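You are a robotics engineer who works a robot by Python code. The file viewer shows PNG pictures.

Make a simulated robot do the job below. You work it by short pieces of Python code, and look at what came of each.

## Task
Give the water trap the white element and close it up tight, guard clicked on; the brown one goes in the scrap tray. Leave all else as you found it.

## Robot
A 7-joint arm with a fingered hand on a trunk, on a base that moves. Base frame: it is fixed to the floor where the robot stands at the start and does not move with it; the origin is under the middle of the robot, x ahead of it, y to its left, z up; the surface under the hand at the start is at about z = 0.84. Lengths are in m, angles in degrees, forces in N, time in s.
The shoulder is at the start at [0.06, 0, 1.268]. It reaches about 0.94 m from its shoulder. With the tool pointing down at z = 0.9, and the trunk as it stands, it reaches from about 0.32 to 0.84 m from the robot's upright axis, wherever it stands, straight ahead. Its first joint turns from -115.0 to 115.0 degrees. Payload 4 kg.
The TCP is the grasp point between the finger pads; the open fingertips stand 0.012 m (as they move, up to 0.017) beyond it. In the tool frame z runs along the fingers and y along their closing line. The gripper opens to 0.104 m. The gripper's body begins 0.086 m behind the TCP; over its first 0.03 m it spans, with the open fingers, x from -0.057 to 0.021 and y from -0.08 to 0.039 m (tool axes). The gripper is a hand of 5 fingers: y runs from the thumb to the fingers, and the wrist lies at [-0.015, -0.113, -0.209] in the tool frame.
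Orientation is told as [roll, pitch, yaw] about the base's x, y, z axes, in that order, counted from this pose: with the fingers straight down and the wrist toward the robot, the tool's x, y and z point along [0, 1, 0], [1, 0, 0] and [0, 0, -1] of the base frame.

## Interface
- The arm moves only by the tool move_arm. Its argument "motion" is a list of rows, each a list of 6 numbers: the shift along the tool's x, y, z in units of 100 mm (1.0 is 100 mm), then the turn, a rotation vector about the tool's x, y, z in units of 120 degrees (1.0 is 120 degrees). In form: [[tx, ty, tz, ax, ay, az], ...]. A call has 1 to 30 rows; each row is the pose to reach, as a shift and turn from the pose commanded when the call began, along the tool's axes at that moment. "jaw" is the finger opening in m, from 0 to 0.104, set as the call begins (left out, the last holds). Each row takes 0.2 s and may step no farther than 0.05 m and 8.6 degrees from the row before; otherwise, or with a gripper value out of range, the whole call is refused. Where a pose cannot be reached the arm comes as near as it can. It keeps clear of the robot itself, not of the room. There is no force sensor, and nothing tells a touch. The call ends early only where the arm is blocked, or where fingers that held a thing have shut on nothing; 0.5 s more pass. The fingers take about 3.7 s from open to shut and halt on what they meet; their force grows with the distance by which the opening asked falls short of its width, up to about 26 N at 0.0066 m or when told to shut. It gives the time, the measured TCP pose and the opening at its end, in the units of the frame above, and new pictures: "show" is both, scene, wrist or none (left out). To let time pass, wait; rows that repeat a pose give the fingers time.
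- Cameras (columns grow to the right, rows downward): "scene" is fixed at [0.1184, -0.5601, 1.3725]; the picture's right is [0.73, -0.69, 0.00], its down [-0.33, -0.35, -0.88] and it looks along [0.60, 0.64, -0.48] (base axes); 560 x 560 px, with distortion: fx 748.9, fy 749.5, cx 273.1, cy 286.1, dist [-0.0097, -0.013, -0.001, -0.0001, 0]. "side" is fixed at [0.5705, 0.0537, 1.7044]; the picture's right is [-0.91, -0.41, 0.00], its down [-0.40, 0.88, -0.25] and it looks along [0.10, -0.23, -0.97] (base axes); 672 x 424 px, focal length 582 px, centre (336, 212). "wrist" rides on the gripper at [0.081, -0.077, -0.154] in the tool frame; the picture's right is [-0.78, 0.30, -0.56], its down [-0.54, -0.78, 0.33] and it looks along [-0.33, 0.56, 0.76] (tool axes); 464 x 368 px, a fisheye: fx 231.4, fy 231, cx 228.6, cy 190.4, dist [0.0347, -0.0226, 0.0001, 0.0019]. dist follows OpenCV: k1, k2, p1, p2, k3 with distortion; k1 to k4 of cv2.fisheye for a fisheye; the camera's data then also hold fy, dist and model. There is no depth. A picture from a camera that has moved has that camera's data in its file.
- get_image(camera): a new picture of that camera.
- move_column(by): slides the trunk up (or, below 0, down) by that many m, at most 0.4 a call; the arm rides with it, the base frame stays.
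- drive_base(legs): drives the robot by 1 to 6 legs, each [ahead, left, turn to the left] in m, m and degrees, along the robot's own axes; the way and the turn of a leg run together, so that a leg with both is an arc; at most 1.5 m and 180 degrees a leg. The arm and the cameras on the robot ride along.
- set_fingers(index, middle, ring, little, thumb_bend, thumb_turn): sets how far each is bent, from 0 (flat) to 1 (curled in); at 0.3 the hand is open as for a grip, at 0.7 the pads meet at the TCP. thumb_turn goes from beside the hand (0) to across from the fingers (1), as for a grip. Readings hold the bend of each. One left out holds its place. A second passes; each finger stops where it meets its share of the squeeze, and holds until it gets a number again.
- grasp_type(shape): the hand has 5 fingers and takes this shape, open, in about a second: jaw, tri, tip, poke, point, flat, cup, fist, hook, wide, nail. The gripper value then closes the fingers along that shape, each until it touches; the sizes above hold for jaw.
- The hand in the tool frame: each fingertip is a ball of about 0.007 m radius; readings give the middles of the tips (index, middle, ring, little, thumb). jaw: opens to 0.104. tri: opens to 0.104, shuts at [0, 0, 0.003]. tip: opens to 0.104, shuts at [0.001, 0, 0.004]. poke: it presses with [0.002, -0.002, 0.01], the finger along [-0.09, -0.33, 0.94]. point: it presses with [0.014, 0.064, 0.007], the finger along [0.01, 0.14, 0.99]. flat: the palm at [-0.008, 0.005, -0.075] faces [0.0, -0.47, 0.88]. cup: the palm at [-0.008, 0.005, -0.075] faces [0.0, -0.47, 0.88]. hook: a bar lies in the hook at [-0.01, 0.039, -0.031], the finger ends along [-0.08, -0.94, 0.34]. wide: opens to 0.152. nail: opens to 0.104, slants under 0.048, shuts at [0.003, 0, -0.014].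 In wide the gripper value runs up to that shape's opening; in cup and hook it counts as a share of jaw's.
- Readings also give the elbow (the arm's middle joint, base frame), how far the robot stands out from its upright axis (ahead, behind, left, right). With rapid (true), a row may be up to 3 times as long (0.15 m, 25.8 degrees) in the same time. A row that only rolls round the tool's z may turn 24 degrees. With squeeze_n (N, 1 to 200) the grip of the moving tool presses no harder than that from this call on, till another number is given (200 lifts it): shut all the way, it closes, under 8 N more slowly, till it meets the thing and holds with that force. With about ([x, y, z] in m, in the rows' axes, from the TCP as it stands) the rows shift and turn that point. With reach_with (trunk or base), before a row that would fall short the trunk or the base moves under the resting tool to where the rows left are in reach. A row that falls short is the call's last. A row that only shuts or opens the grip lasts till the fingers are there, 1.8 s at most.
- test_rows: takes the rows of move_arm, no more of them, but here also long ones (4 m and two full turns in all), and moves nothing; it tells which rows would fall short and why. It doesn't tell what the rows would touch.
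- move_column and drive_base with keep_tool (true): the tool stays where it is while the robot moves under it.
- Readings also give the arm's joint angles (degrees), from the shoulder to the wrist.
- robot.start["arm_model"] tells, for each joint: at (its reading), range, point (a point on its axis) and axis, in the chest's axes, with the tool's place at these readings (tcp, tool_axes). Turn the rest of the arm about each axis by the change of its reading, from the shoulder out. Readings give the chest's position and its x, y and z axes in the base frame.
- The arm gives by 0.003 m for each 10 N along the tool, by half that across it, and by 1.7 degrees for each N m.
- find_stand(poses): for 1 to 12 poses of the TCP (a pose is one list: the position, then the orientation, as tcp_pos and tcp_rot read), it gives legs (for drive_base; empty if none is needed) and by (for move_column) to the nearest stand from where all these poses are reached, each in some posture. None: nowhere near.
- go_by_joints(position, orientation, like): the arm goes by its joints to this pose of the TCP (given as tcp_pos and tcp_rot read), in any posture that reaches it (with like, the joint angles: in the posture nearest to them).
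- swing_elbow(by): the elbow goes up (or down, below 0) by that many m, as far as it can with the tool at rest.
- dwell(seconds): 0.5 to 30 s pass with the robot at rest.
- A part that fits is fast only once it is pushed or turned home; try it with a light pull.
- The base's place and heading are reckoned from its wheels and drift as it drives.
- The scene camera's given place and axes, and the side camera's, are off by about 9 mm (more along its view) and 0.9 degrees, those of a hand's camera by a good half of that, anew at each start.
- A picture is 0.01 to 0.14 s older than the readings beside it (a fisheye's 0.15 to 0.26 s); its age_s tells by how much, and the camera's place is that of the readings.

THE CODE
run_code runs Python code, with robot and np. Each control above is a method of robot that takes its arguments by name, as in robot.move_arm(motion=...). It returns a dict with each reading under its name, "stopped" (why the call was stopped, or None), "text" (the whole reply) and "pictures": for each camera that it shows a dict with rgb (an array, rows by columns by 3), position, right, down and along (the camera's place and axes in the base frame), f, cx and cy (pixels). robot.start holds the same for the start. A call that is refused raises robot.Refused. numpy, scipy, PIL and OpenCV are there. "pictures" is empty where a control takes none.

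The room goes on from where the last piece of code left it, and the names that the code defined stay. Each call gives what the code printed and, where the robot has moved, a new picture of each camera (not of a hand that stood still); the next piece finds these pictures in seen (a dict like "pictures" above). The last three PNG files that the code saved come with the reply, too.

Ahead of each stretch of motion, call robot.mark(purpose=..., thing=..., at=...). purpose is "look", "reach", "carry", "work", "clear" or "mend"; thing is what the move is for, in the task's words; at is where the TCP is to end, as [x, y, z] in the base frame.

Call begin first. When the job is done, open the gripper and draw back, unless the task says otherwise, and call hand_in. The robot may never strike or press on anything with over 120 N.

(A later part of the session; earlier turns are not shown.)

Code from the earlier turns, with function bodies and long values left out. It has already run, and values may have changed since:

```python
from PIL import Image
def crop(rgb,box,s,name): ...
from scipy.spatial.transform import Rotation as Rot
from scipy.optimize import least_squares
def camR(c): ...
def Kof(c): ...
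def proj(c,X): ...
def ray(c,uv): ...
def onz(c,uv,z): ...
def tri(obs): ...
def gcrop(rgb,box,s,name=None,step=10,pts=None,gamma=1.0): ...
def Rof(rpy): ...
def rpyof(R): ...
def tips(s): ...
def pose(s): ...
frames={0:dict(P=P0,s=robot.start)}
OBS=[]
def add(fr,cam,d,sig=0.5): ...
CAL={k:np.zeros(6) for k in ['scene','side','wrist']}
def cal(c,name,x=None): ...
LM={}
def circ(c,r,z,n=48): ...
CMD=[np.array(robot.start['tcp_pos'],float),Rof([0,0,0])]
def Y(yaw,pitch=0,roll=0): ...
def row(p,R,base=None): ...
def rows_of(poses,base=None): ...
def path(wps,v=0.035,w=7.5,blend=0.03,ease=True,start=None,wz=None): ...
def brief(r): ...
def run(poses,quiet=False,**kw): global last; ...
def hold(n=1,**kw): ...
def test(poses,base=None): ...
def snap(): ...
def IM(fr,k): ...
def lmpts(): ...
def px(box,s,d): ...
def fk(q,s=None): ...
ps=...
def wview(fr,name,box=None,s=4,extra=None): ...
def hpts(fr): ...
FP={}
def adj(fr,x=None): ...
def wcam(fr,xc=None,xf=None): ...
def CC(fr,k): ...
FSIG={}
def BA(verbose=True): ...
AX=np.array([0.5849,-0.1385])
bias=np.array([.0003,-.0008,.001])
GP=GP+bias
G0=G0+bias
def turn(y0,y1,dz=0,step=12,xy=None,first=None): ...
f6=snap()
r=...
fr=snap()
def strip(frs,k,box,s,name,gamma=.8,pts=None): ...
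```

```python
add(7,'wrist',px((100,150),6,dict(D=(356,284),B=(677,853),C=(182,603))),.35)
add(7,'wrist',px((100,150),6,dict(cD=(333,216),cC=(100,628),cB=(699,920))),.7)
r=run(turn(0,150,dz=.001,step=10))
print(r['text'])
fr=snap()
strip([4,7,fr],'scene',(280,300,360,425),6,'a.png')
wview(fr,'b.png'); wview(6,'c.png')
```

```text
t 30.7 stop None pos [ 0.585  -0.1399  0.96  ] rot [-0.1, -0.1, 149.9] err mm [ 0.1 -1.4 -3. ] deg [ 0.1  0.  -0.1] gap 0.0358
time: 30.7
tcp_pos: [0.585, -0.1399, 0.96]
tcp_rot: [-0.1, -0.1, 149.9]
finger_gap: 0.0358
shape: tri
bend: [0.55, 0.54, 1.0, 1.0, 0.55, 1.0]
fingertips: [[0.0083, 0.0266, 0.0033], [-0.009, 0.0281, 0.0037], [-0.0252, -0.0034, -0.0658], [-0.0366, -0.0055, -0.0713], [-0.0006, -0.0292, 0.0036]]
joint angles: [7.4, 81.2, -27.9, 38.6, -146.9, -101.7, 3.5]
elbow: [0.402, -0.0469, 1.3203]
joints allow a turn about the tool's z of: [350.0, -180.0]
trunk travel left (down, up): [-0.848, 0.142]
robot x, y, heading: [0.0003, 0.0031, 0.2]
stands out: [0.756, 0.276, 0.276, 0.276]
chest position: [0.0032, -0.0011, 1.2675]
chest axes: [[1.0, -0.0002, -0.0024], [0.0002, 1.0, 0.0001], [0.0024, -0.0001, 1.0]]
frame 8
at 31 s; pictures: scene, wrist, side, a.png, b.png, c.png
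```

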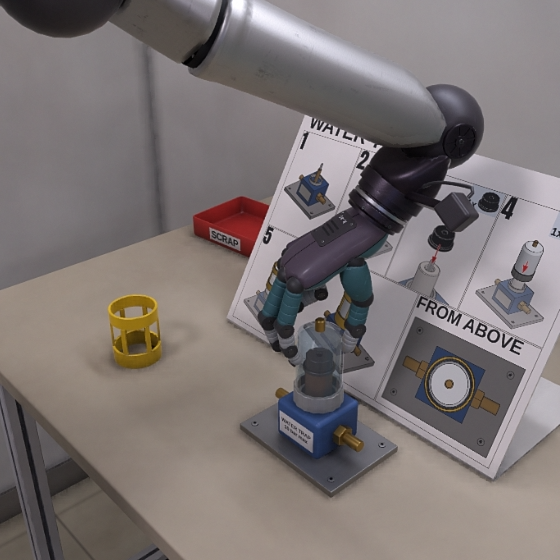

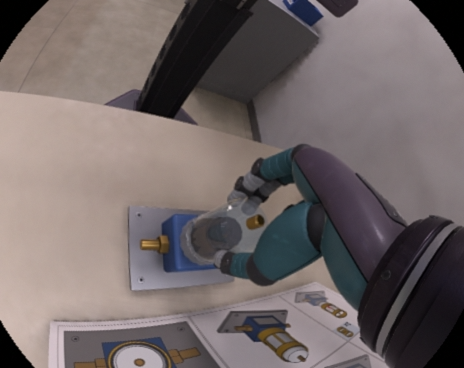

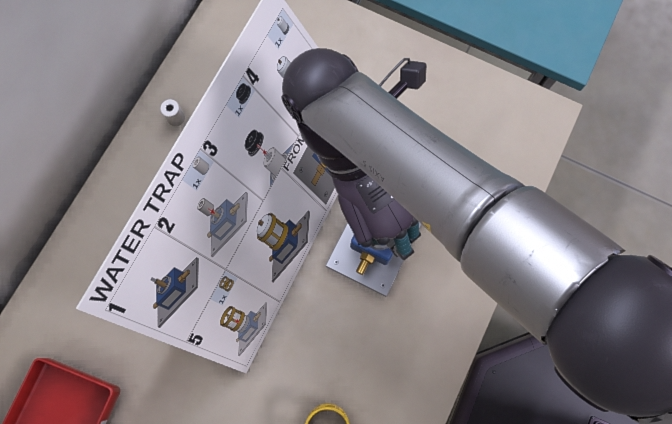

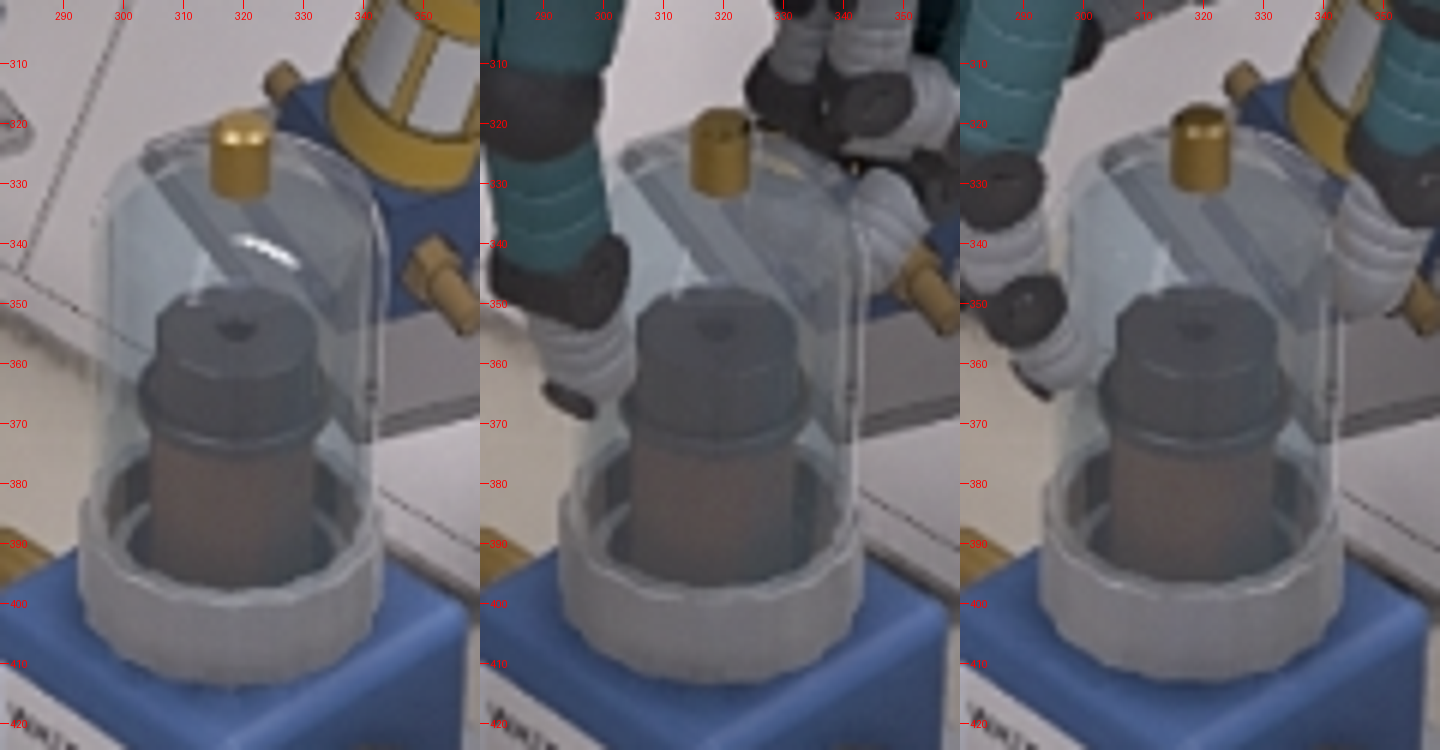

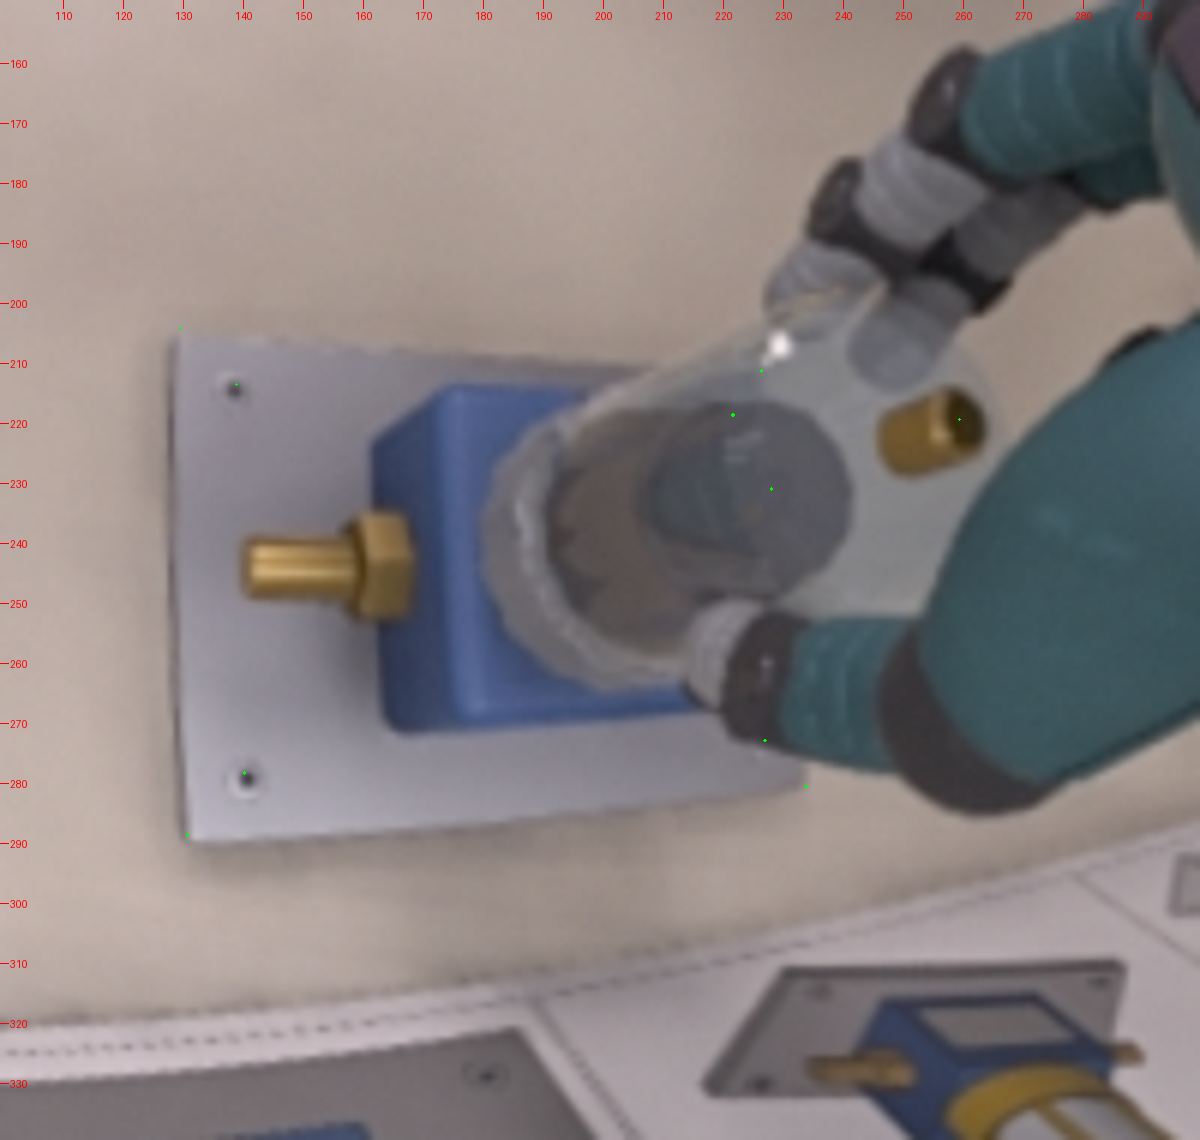

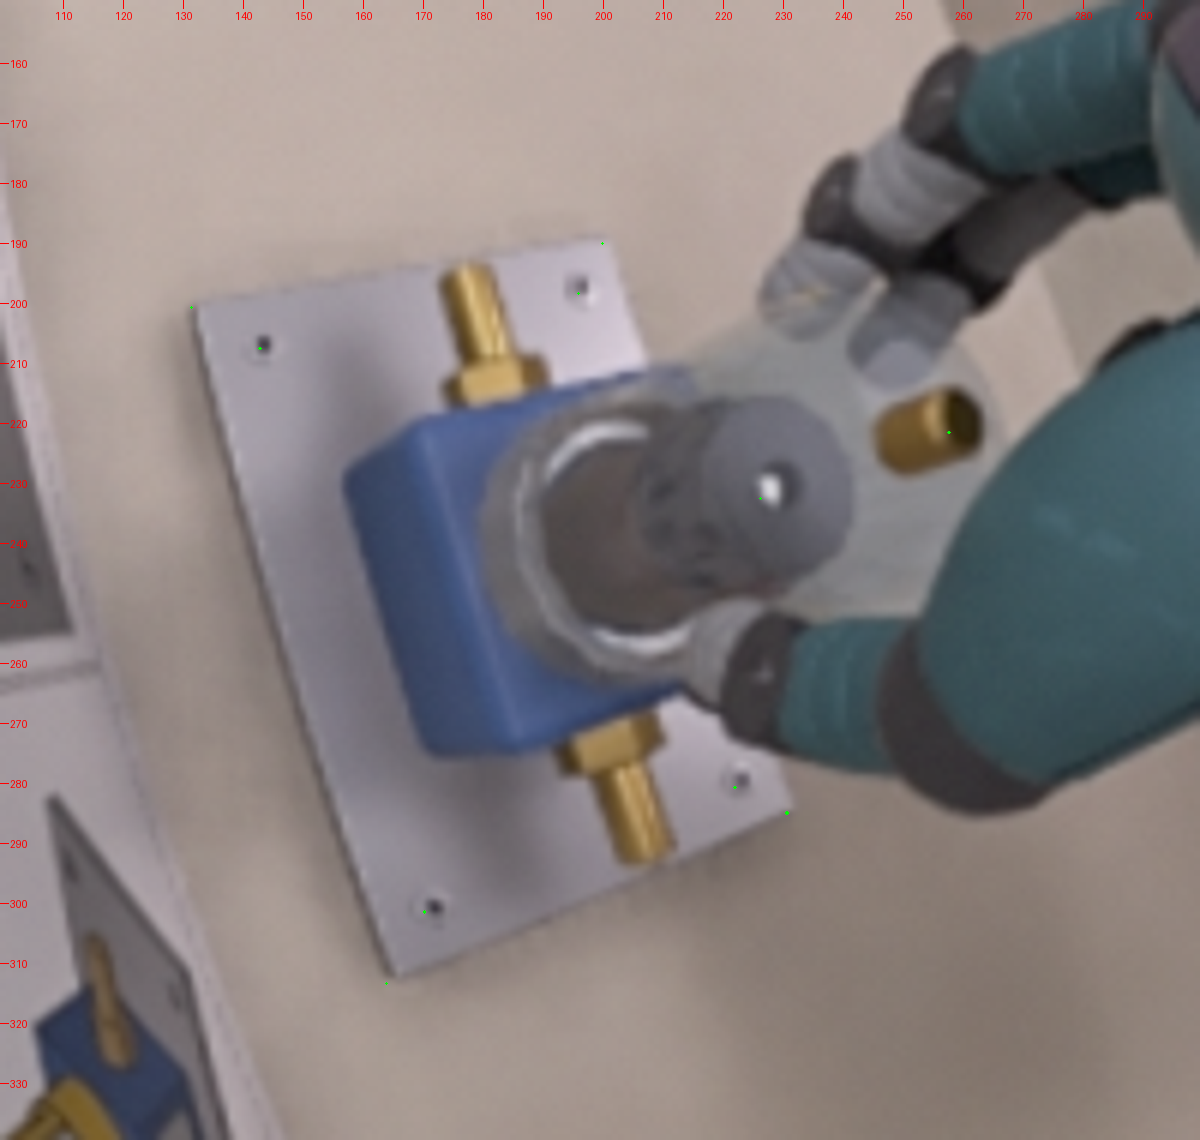

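```python
add(6,'wrist',px((100,150),6,dict(A=(263,345),B=(580,287),C=(740,780),D=(434,907))),.35)
add(8,'wrist',px((100,150),6,dict(A=(247,778),B=(234,389))),.35)
FSIG[7]=np.array([.0006]*3+[.002,.002,.02]); FSIG[8]=np.array([.0006]*3+[.002,.002,.02]); FSIG[6]=np.array([.0006]*3+[.0015]*3)
r=run([(CMD[0]+[0,0,d],CMD[1]) for d in (.0015,.003)])
import time
def snap2():
    time.sleep(.35); return snap()
fr=snap2()
strip([4,8,fr],'scene',(280,300,360,425),6,'a.png')
```

```text
t 31.4 stop None pos [ 0.585  -0.14    0.9603] rot [-0.1, -0.2, 149.9] err mm [ 0.1 -1.5 -5.7] deg [ 0.2  0.1 -0.1] gap 0.0354
frame 9
at 31 s; pictures: scene, wrist, side, a.png
```

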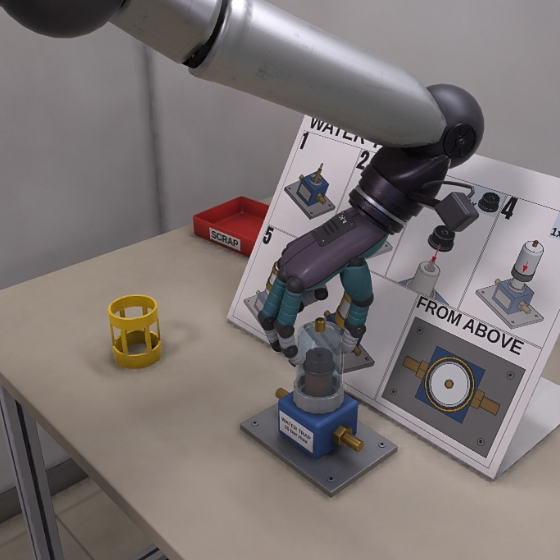

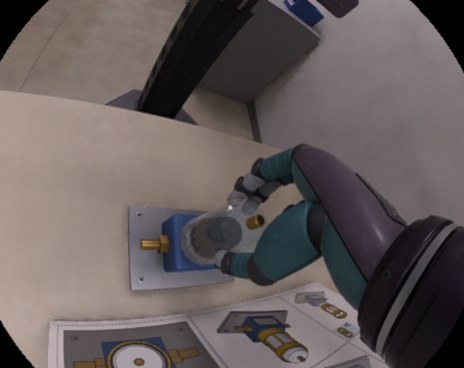

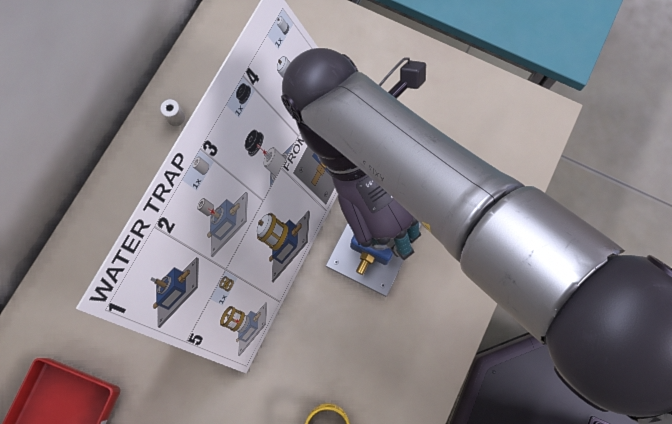

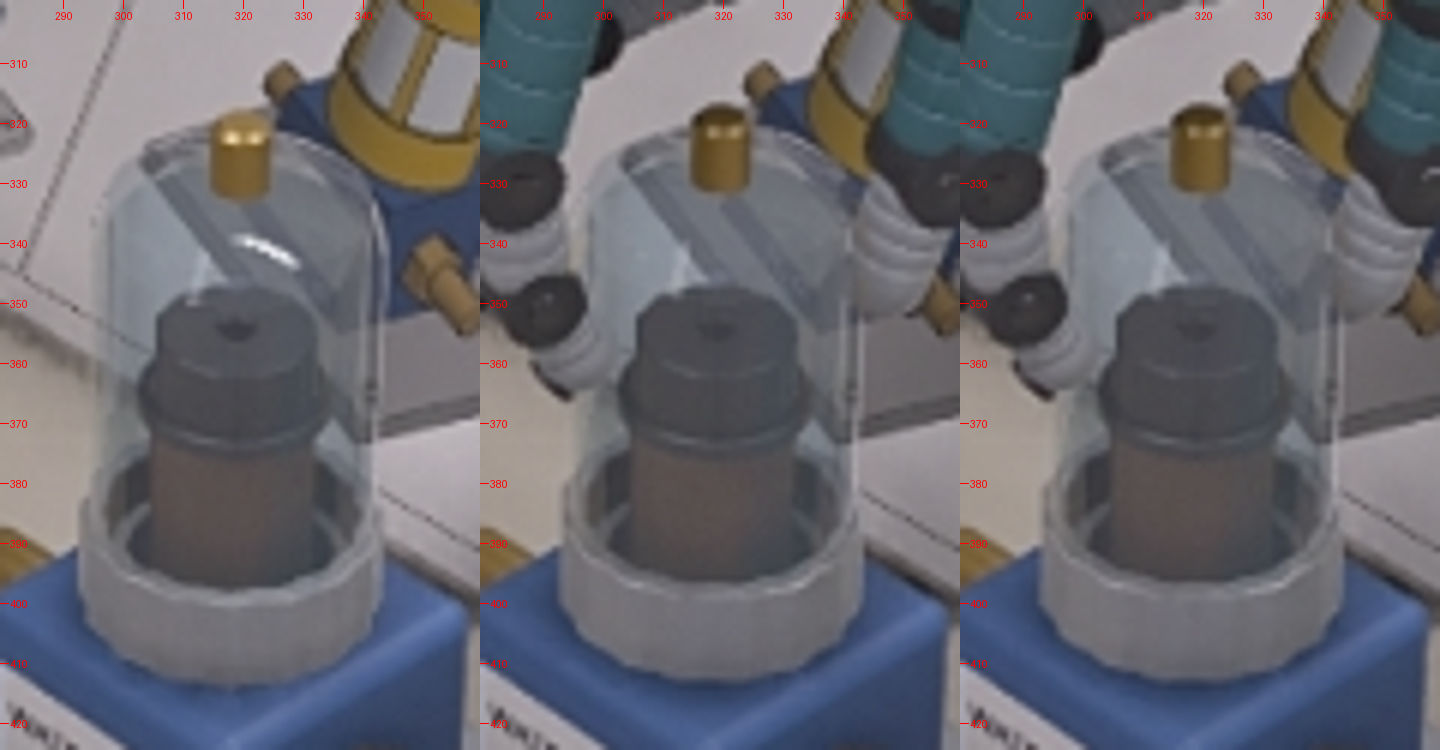

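```python
robot.mark(purpose='reach',thing='bowl',at=[*AX,0.962])
r=run([(np.array([*AX,0.9625]),CMD[1])]*3,jaw=0.064)
AXc=AX+[0,.001]
r=run(turn(150,-135,step=15,xy=AXc)); print(r['joint angles'])
r=hold(1,jaw=0.0); print(r['fingertips'])
z0=r['tcp_pos'][2]-CMD[0][2]
robot.mark(purpose='work',thing='bowl',at=[*AX,0.966])
r=run(turn(-135,0,dz=.003,step=11)); print(r['joint angles'])
fr=snap2()
strip([4,9,fr],'scene',(280,300,360,425),6,'a.png'); wview(fr,'b.png')
```

```text
t 33.2 stop None pos [ 0.5843 -0.1386  0.9612] rot [-0.1, -0.2, 149.9] err mm [-0.6 -0.1 -1.3] deg [ 0.2  0.1 -0.1] gap 0.064
t 38.2 stop None pos [ 0.585  -0.1373  0.9629] rot [-0.2, 0.0, -134.8] err mm [0.1 0.2 0.4] deg [0.1 0.1 0.2] gap 0.0638
[-14.4, 74.6, -38.9, 61.5, 9.4, 74.8, 123.6]
t 40.1 stop None pos [ 0.5839 -0.1381  0.9637] rot [-0.2, -0.1, -134.6] err mm [-1.  -0.6  1.2] deg [0.1 0.2 0.4] gap 0.0381
[[0.0092, 0.028, 0.0043], [-0.0092, 0.0267, 0.0037], [-0.025, -0.0075, -0.0617], [-0.0362, -0.008, -0.0672], [0.0005, -0.0282, 0.0027]]
t 43.8 stop None pos [ 0.5845 -0.1408  0.9633] rot [0.0, 0.1, 0.0] err mm [-0.4 -3.3 -2.2] deg [0.  0.1 0. ] gap 0.0372
[7.1, 53.3, -17.4, 100.8, -64.6, -24.2, 56.8]
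frame 10
at 44 s; pictures: scene, wrist, side, a.png, b.png
```

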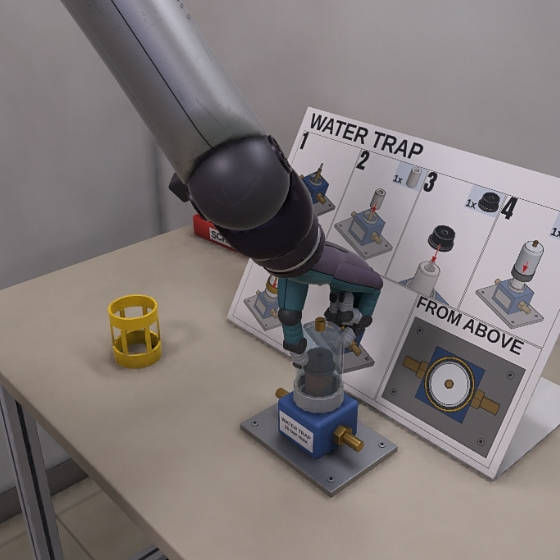

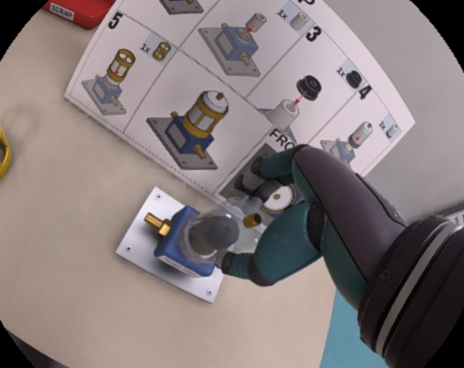

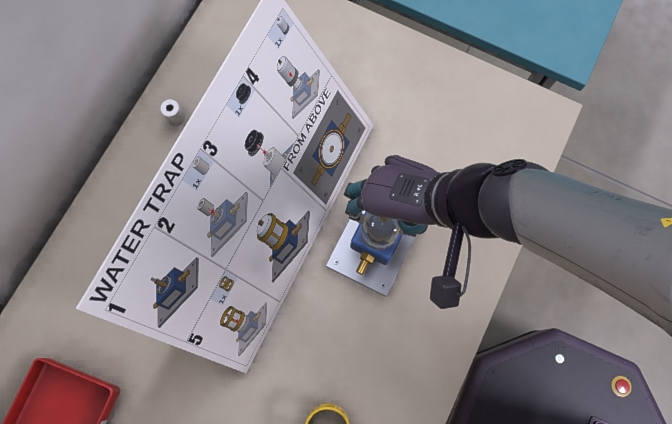

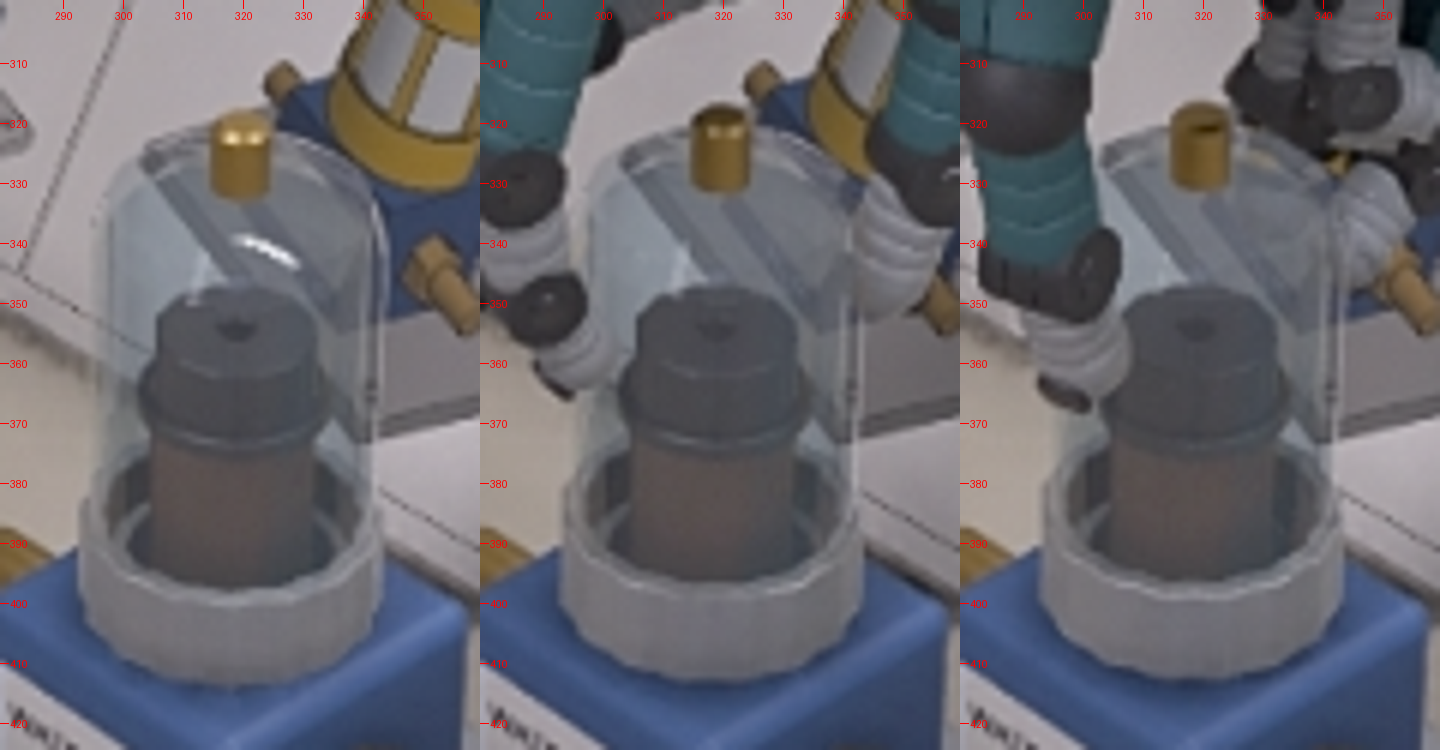

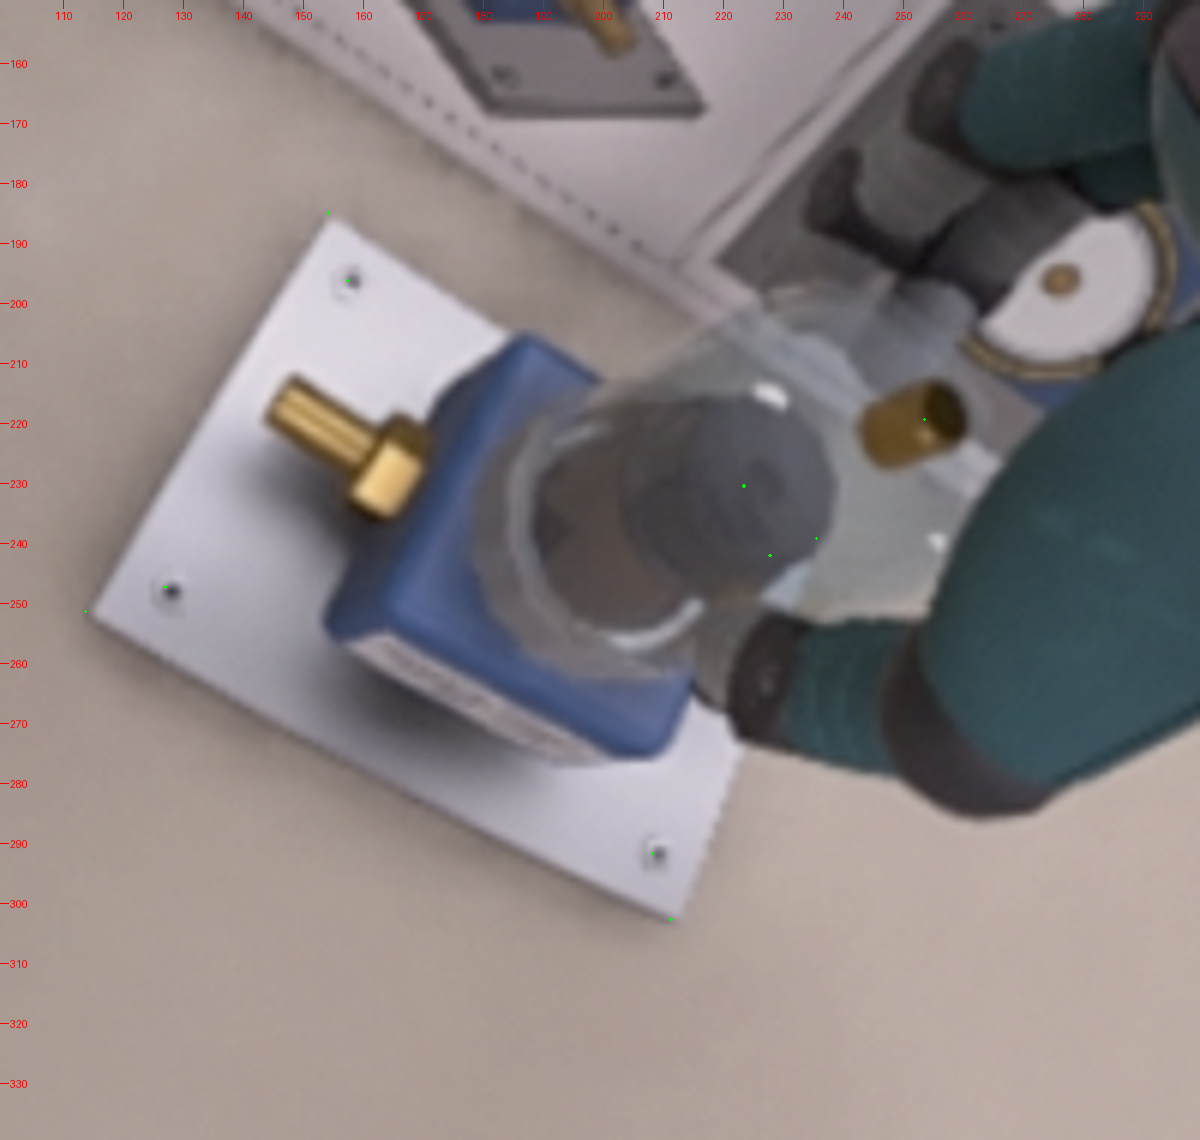

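```python
add(10,'wrist',px((100,150),6,dict(D=(352,281),B=(659,853),C=(171,591))),.35)
for f in range(30):
    if f not in (7,8): FSIG[f]=np.array([.0006]*3+[.0012]*3)
BA()
AX=np.array([0.5850,-0.1393])
def spin(y0,y1,off,dz=0,step=11,ax=None):
    """turn about vertical axis ax; off = axis position in tool xy"""
    ax=AX if ax is None else ax
    n=int(np.ceil(abs(y1-y0)/step))+1; w=np.ones(n)
    if n>2: w[0]=.5; w[-1]=.5
    f=np.cumsum(w)/w.sum(); z=CMD[0][2]; out=[]
    for a in f:
        R=Y(y0+(y1-y0)*a); out.append((np.array([*ax,z+dz*a])-R@np.array([off[0],off[1],0]),R))
    return out
off=(Y(-135).T@np.array([0,-.0016,0]))[:2]; print(off)
r=run(spin(0,150,off,dz=.0015)); print(r['joint angles'])
fr=snap2()
strip([4,10,fr],'scene',(280,300,360,425),6,'a.png'); wview(fr,'b.png')
```

```text
0 side rms 0.23 {}
0 scene rms 0.48 {}
0 wrist rms 0.91 {}
1 wrist rms 0.61 {}
1 scene rms 1.30 {}
1 side rms 0.09 {}
2 wrist rms 0.22 {}
5 wrist rms 0.67 {'C': (0.5, -0.8), 'f4': (-2.3, 0.1)}
5 scene rms 0.75 {}
7 wrist rms 0.15 {}
6 wrist rms 0.23 {}
8 wrist rms 0.06 {}
10 wrist rms 0.10 {}
{'scene': array([-0.0003, -0.0027,  0.0031, -0.0017,  0.0051,  0.0092]), 'side': array([ 0.0027,  0.0005,  0.006 ,  0.0036,  0.0028, -0.0088]), 'wrist': array([-0.005 ,  0.0035, -0.0065, -0.0009, -0.0056,  0.0057])}
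{0: [-0.1, -0.0, -0.1, 0.0, 0.7, -0.2], 1: [0.7, -0.3, 0.2, -0.1, -1.1, -0.1], 2: [0.1, -0.3, 0.3, -0.3, 0.1, 0.3], 5: [-0.3, -0.3, 0.3, -0.1, 0.1, 1.0], 6: [0.7, 0.4, -0.3, -0.0, -0.2, -0.7], 7: [-0.9, 0.1, -0.2, 0.1, 0.8, -28.5], 8: [-0.3, 0.1, 0.1, 0.1, 0.3, -8.7], 10: [0.1, 0.4, -0.2, 0.2, -0.0, -0.2]}
A [ 0.6205 -0.1982  0.85  ] [0.0005 0.0005 0.0011]
BL [0.6755 0.1134 0.8445] [0.0014 0.0015 0.0017]
TL [0.8268 0.1104 1.1053] [0.0021 0.0019 0.002 ]
cB [ 0.5331 -0.2059  0.8477] [0.0006 0.0006 0.0012]
stem [ 0.585  -0.1386  0.9471] [0.0004 0.0003 0.0009]
top0 [ 0.585  -0.1386  0.99  ] [0.0003 0.0003 0.0006]
[0.0011 0.0011]
t 47.4 stop None pos [ 0.5866 -0.1389  0.9639] rot [0.1, 0.1, 150.0] err mm [ 0.1 -0.  -3.1] deg [-0.1 -0.  -0. ] gap 0.037
[7.9, 80.8, -25.7, 38.2, -148.8, -101.7, 4.5]
frame 11
at 47 s; pictures: scene, wrist, side, a.png, b.png
```

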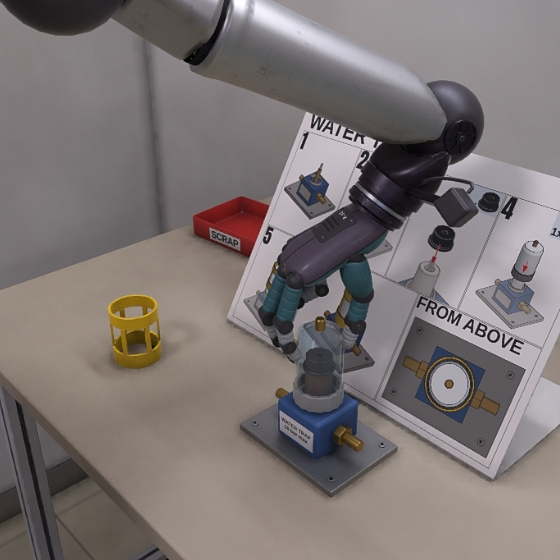

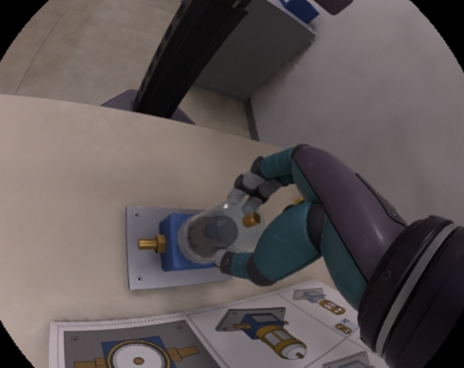

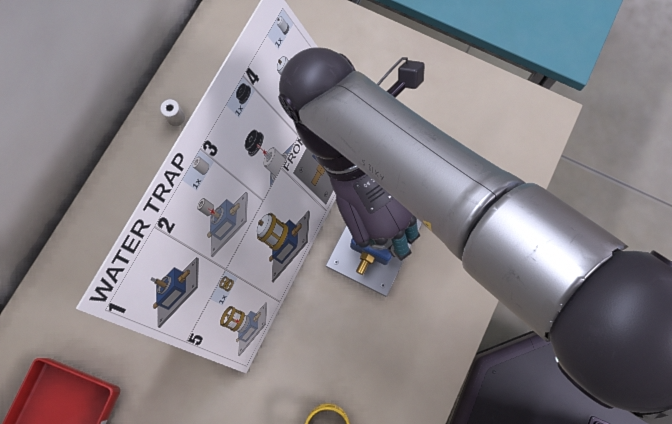

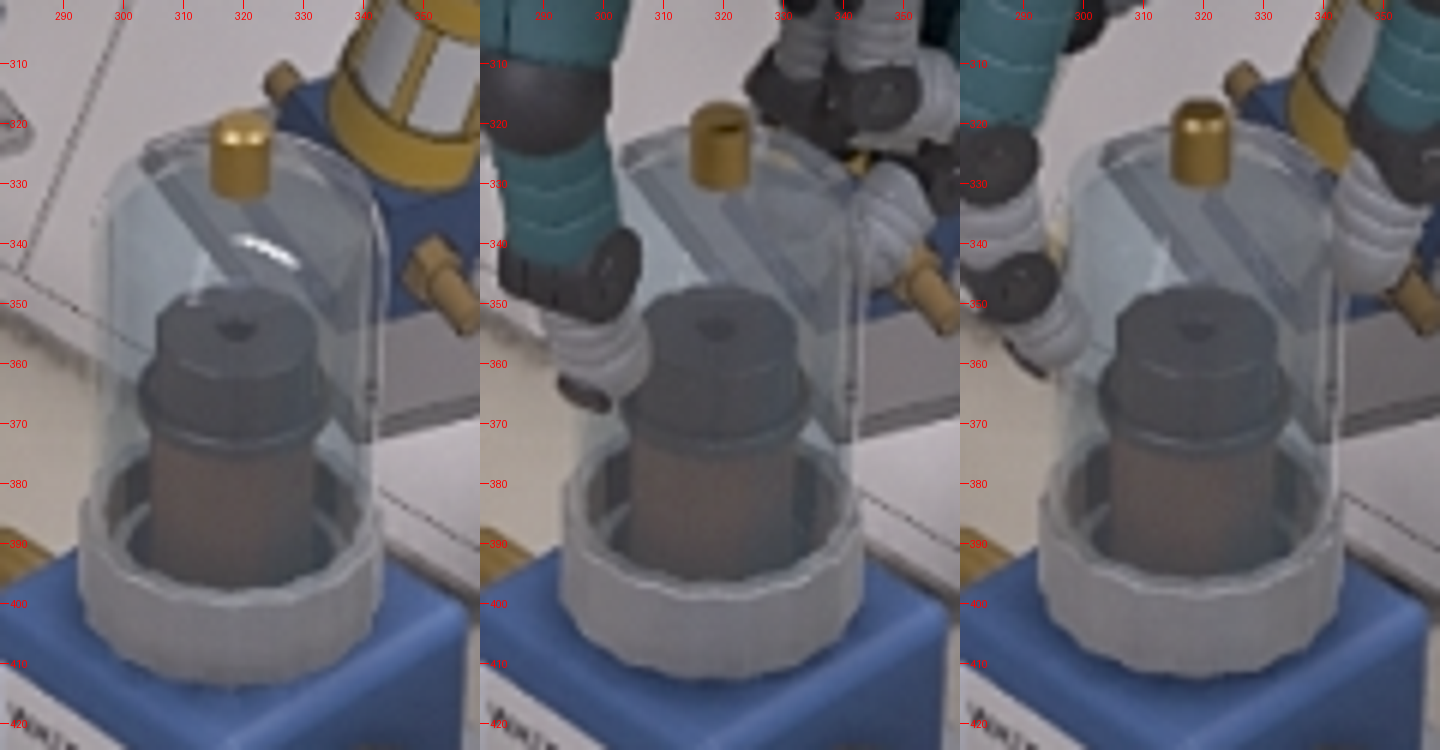

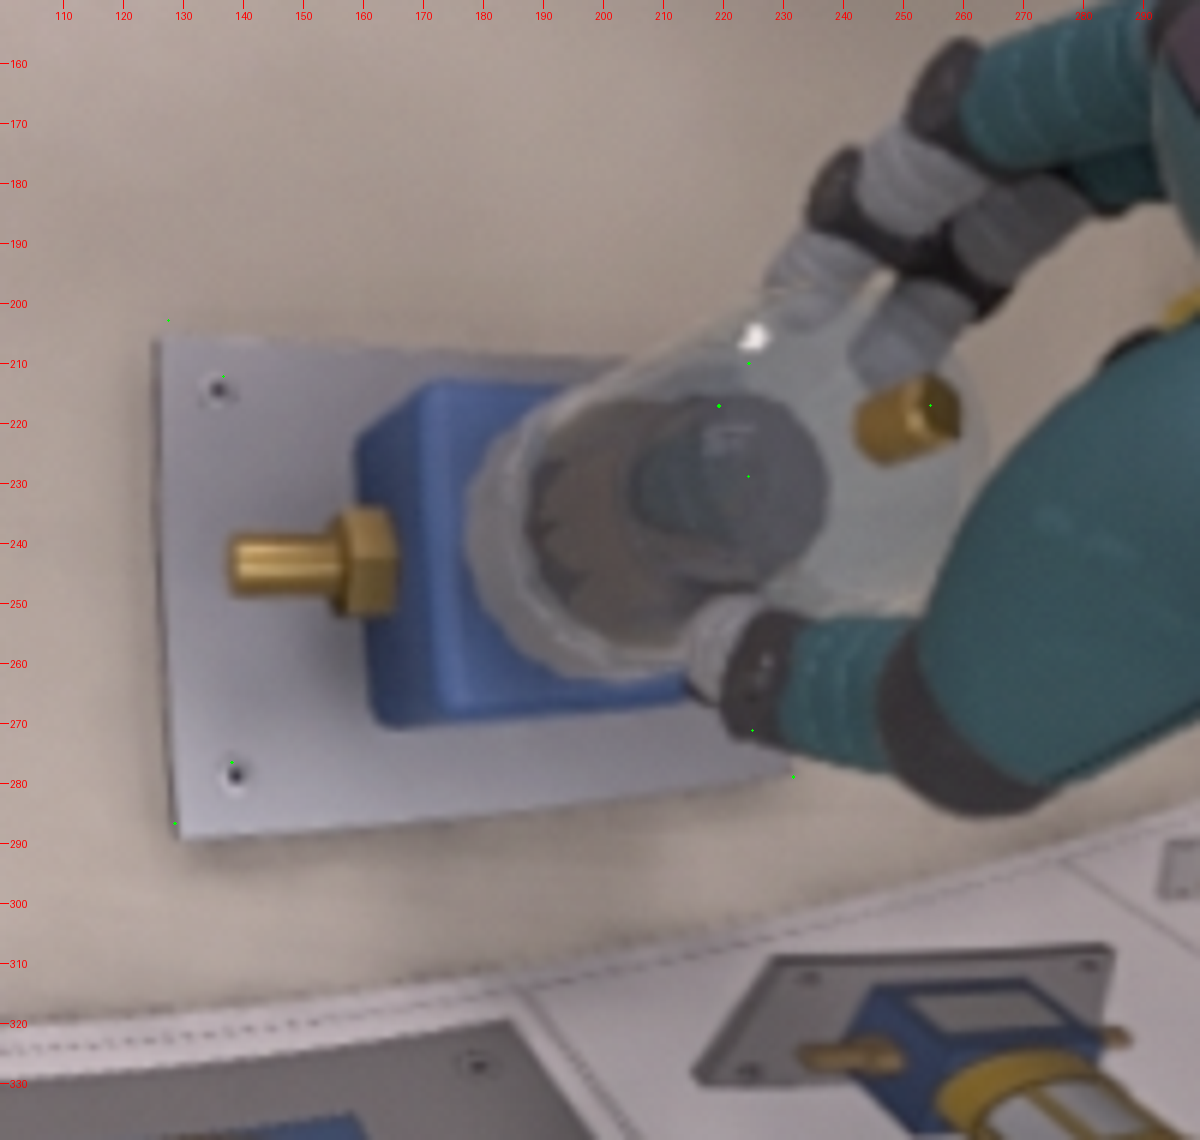

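```python
add(11,'wrist',px((100,150),6,dict(A=(236,774),B=(218,389))),.35)
robot.mark(purpose='reach',thing='bowl',at=[*AX,0.963])
r=run([(np.array([*CMD[0][:2],0.964]),CMD[1])]*3,jaw=0.062)
r=run(turn(150,-135,step=15,xy=AX,dz=-.001)); print(r['joint angles'])
r=hold(1,jaw=0.0); print(r['fingertips'])
robot.mark(purpose='work',thing='bowl',at=[*AX,0.967])
r=run(turn(-135,0,dz=.0035,step=11)); print(r['joint angles'])
fr=snap2()
strip([4,11,fr],'scene',(280,300,360,425),6,'a.png'); wview(fr,'b.png')
```

```text
t 49.4 stop None pos [ 0.5853 -0.1391  0.9632] rot [0.2, 0.2, 150.0] err mm [-1.2 -0.2 -0.8] deg [-0.3 -0.1 -0. ] gap 0.0606
t 54.6 stop None pos [ 0.5846 -0.1391  0.9625] rot [0.2, -0.2, -135.1] err mm [-0.4  0.2 -0.5] deg [-0.3  0.  -0.1] gap 0.0606
[-14.5, 74.7, -39.3, 61.7, 9.7, 74.5, 123.8]
t 56.3 stop None pos [ 0.5851 -0.1396  0.9624] rot [0.2, -0.1, -135.1] err mm [ 0.1 -0.3 -0.6] deg [-0.2 -0.1 -0.1] gap 0.0377
[[0.0088, 0.0271, 0.0049], [-0.0097, 0.028, 0.0041], [-0.0255, -0.007, -0.0625], [-0.0363, -0.0068, -0.0666], [-0.0006, -0.0286, 0.0027]]
t 59.8 stop None pos [ 0.5844 -0.1394  0.9642] rot [-0.1, 0.2, -0.1] err mm [-0.6 -0.1 -2.3] deg [-0.1  0.2 -0.1] gap 0.0364
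[8.0, 53.2, -16.2, 100.7, -64.3, -23.4, 56.0]
frame 12
at 60 s; pictures: scene, wrist, side, a.png, b.png
```

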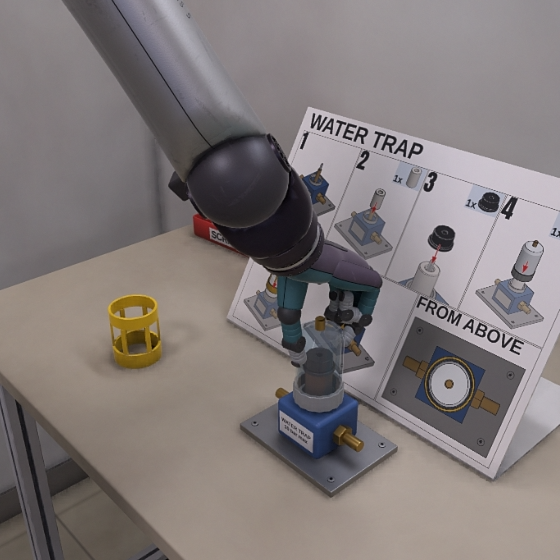

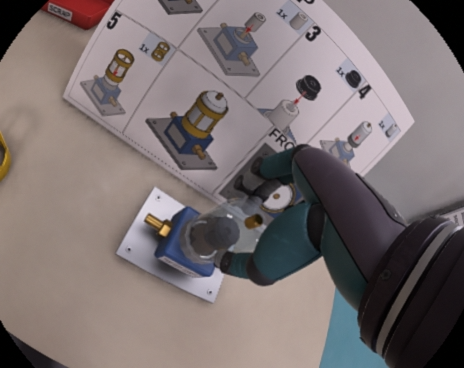

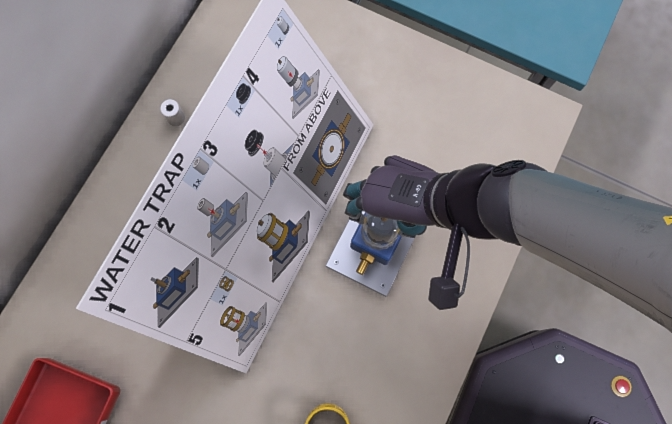

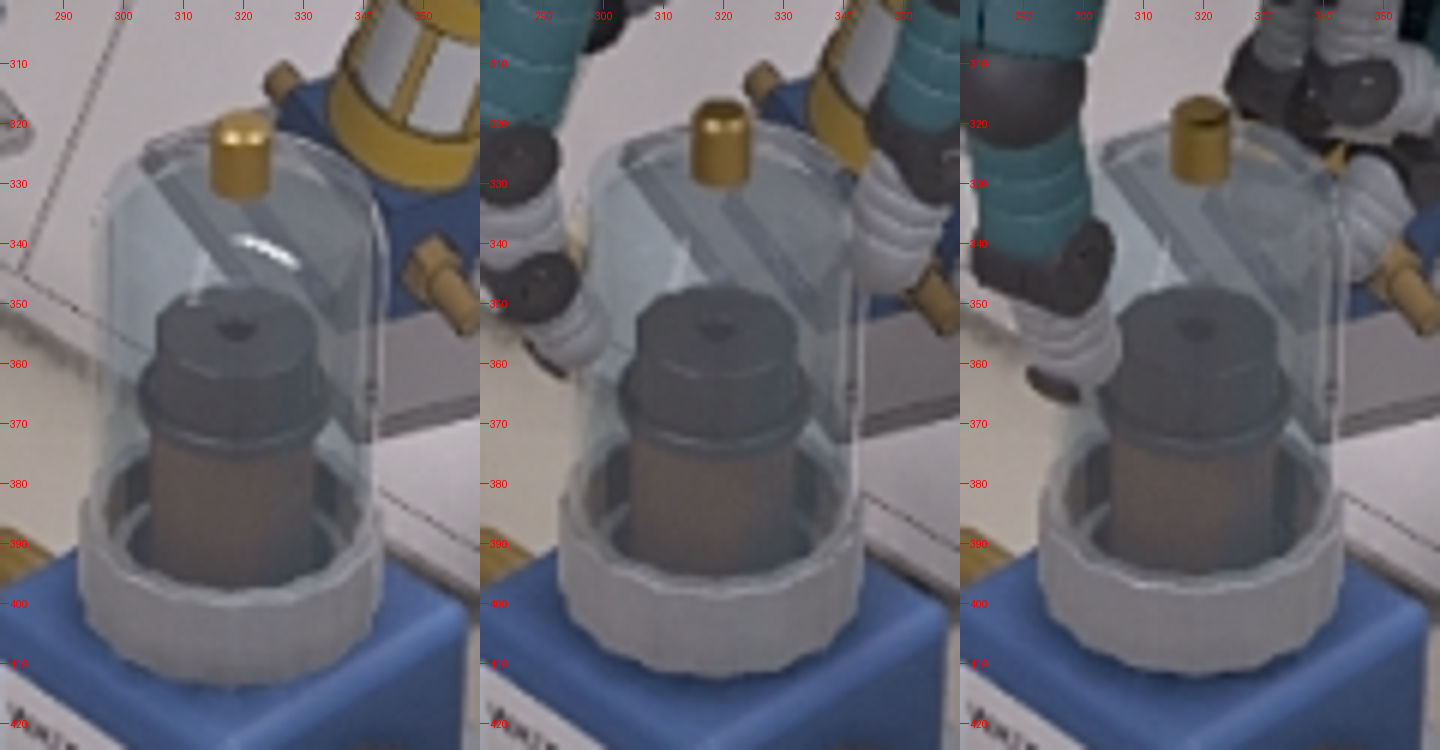

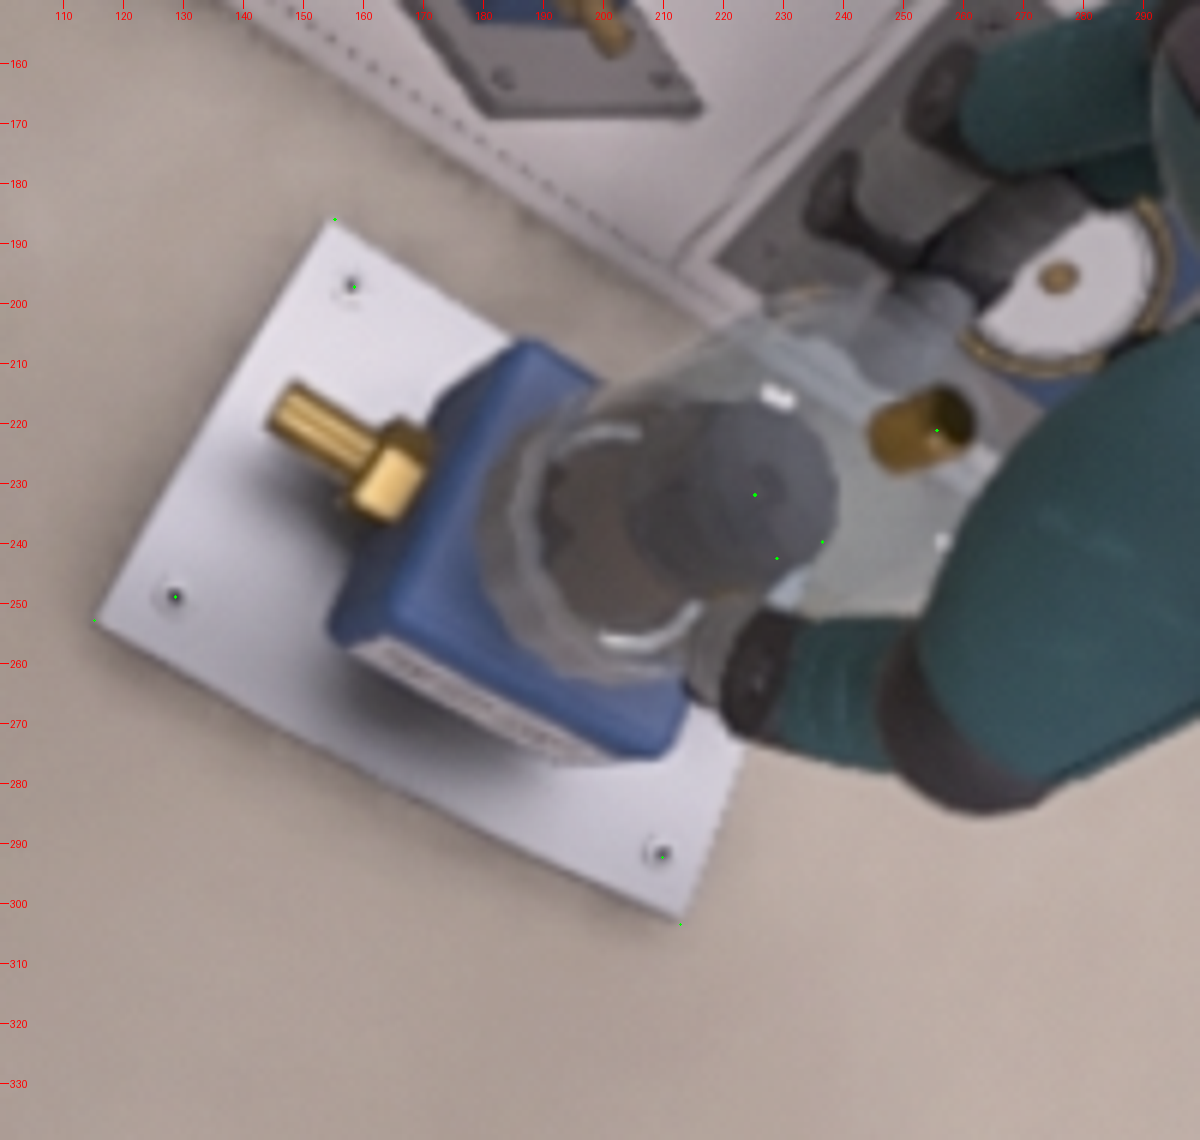

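```python
add(12,'wrist',px((100,150),6,dict(D=(352,285),B=(661,853),C=(175,596))),.35)
r=run(turn(0,150,dz=.0015,step=11)); print(r['joint angles'])
fr=snap2()
strip([4,12,fr],'scene',(280,300,360,425),6,'a.png'); wview(fr,'b.png')
```

```text
t 63.3 stop None pos [ 0.5845 -0.1405  0.9656] rot [0.1, -0.1, 149.8] err mm [-0.5 -1.2 -2.4] deg [-0.   0.1 -0.2] gap 0.0364
[7.3, 80.8, -28.0, 38.9, -146.9, -101.9, 3.6]
frame 13
at 63 s; pictures: scene, wrist, side, a.png, b.png
```

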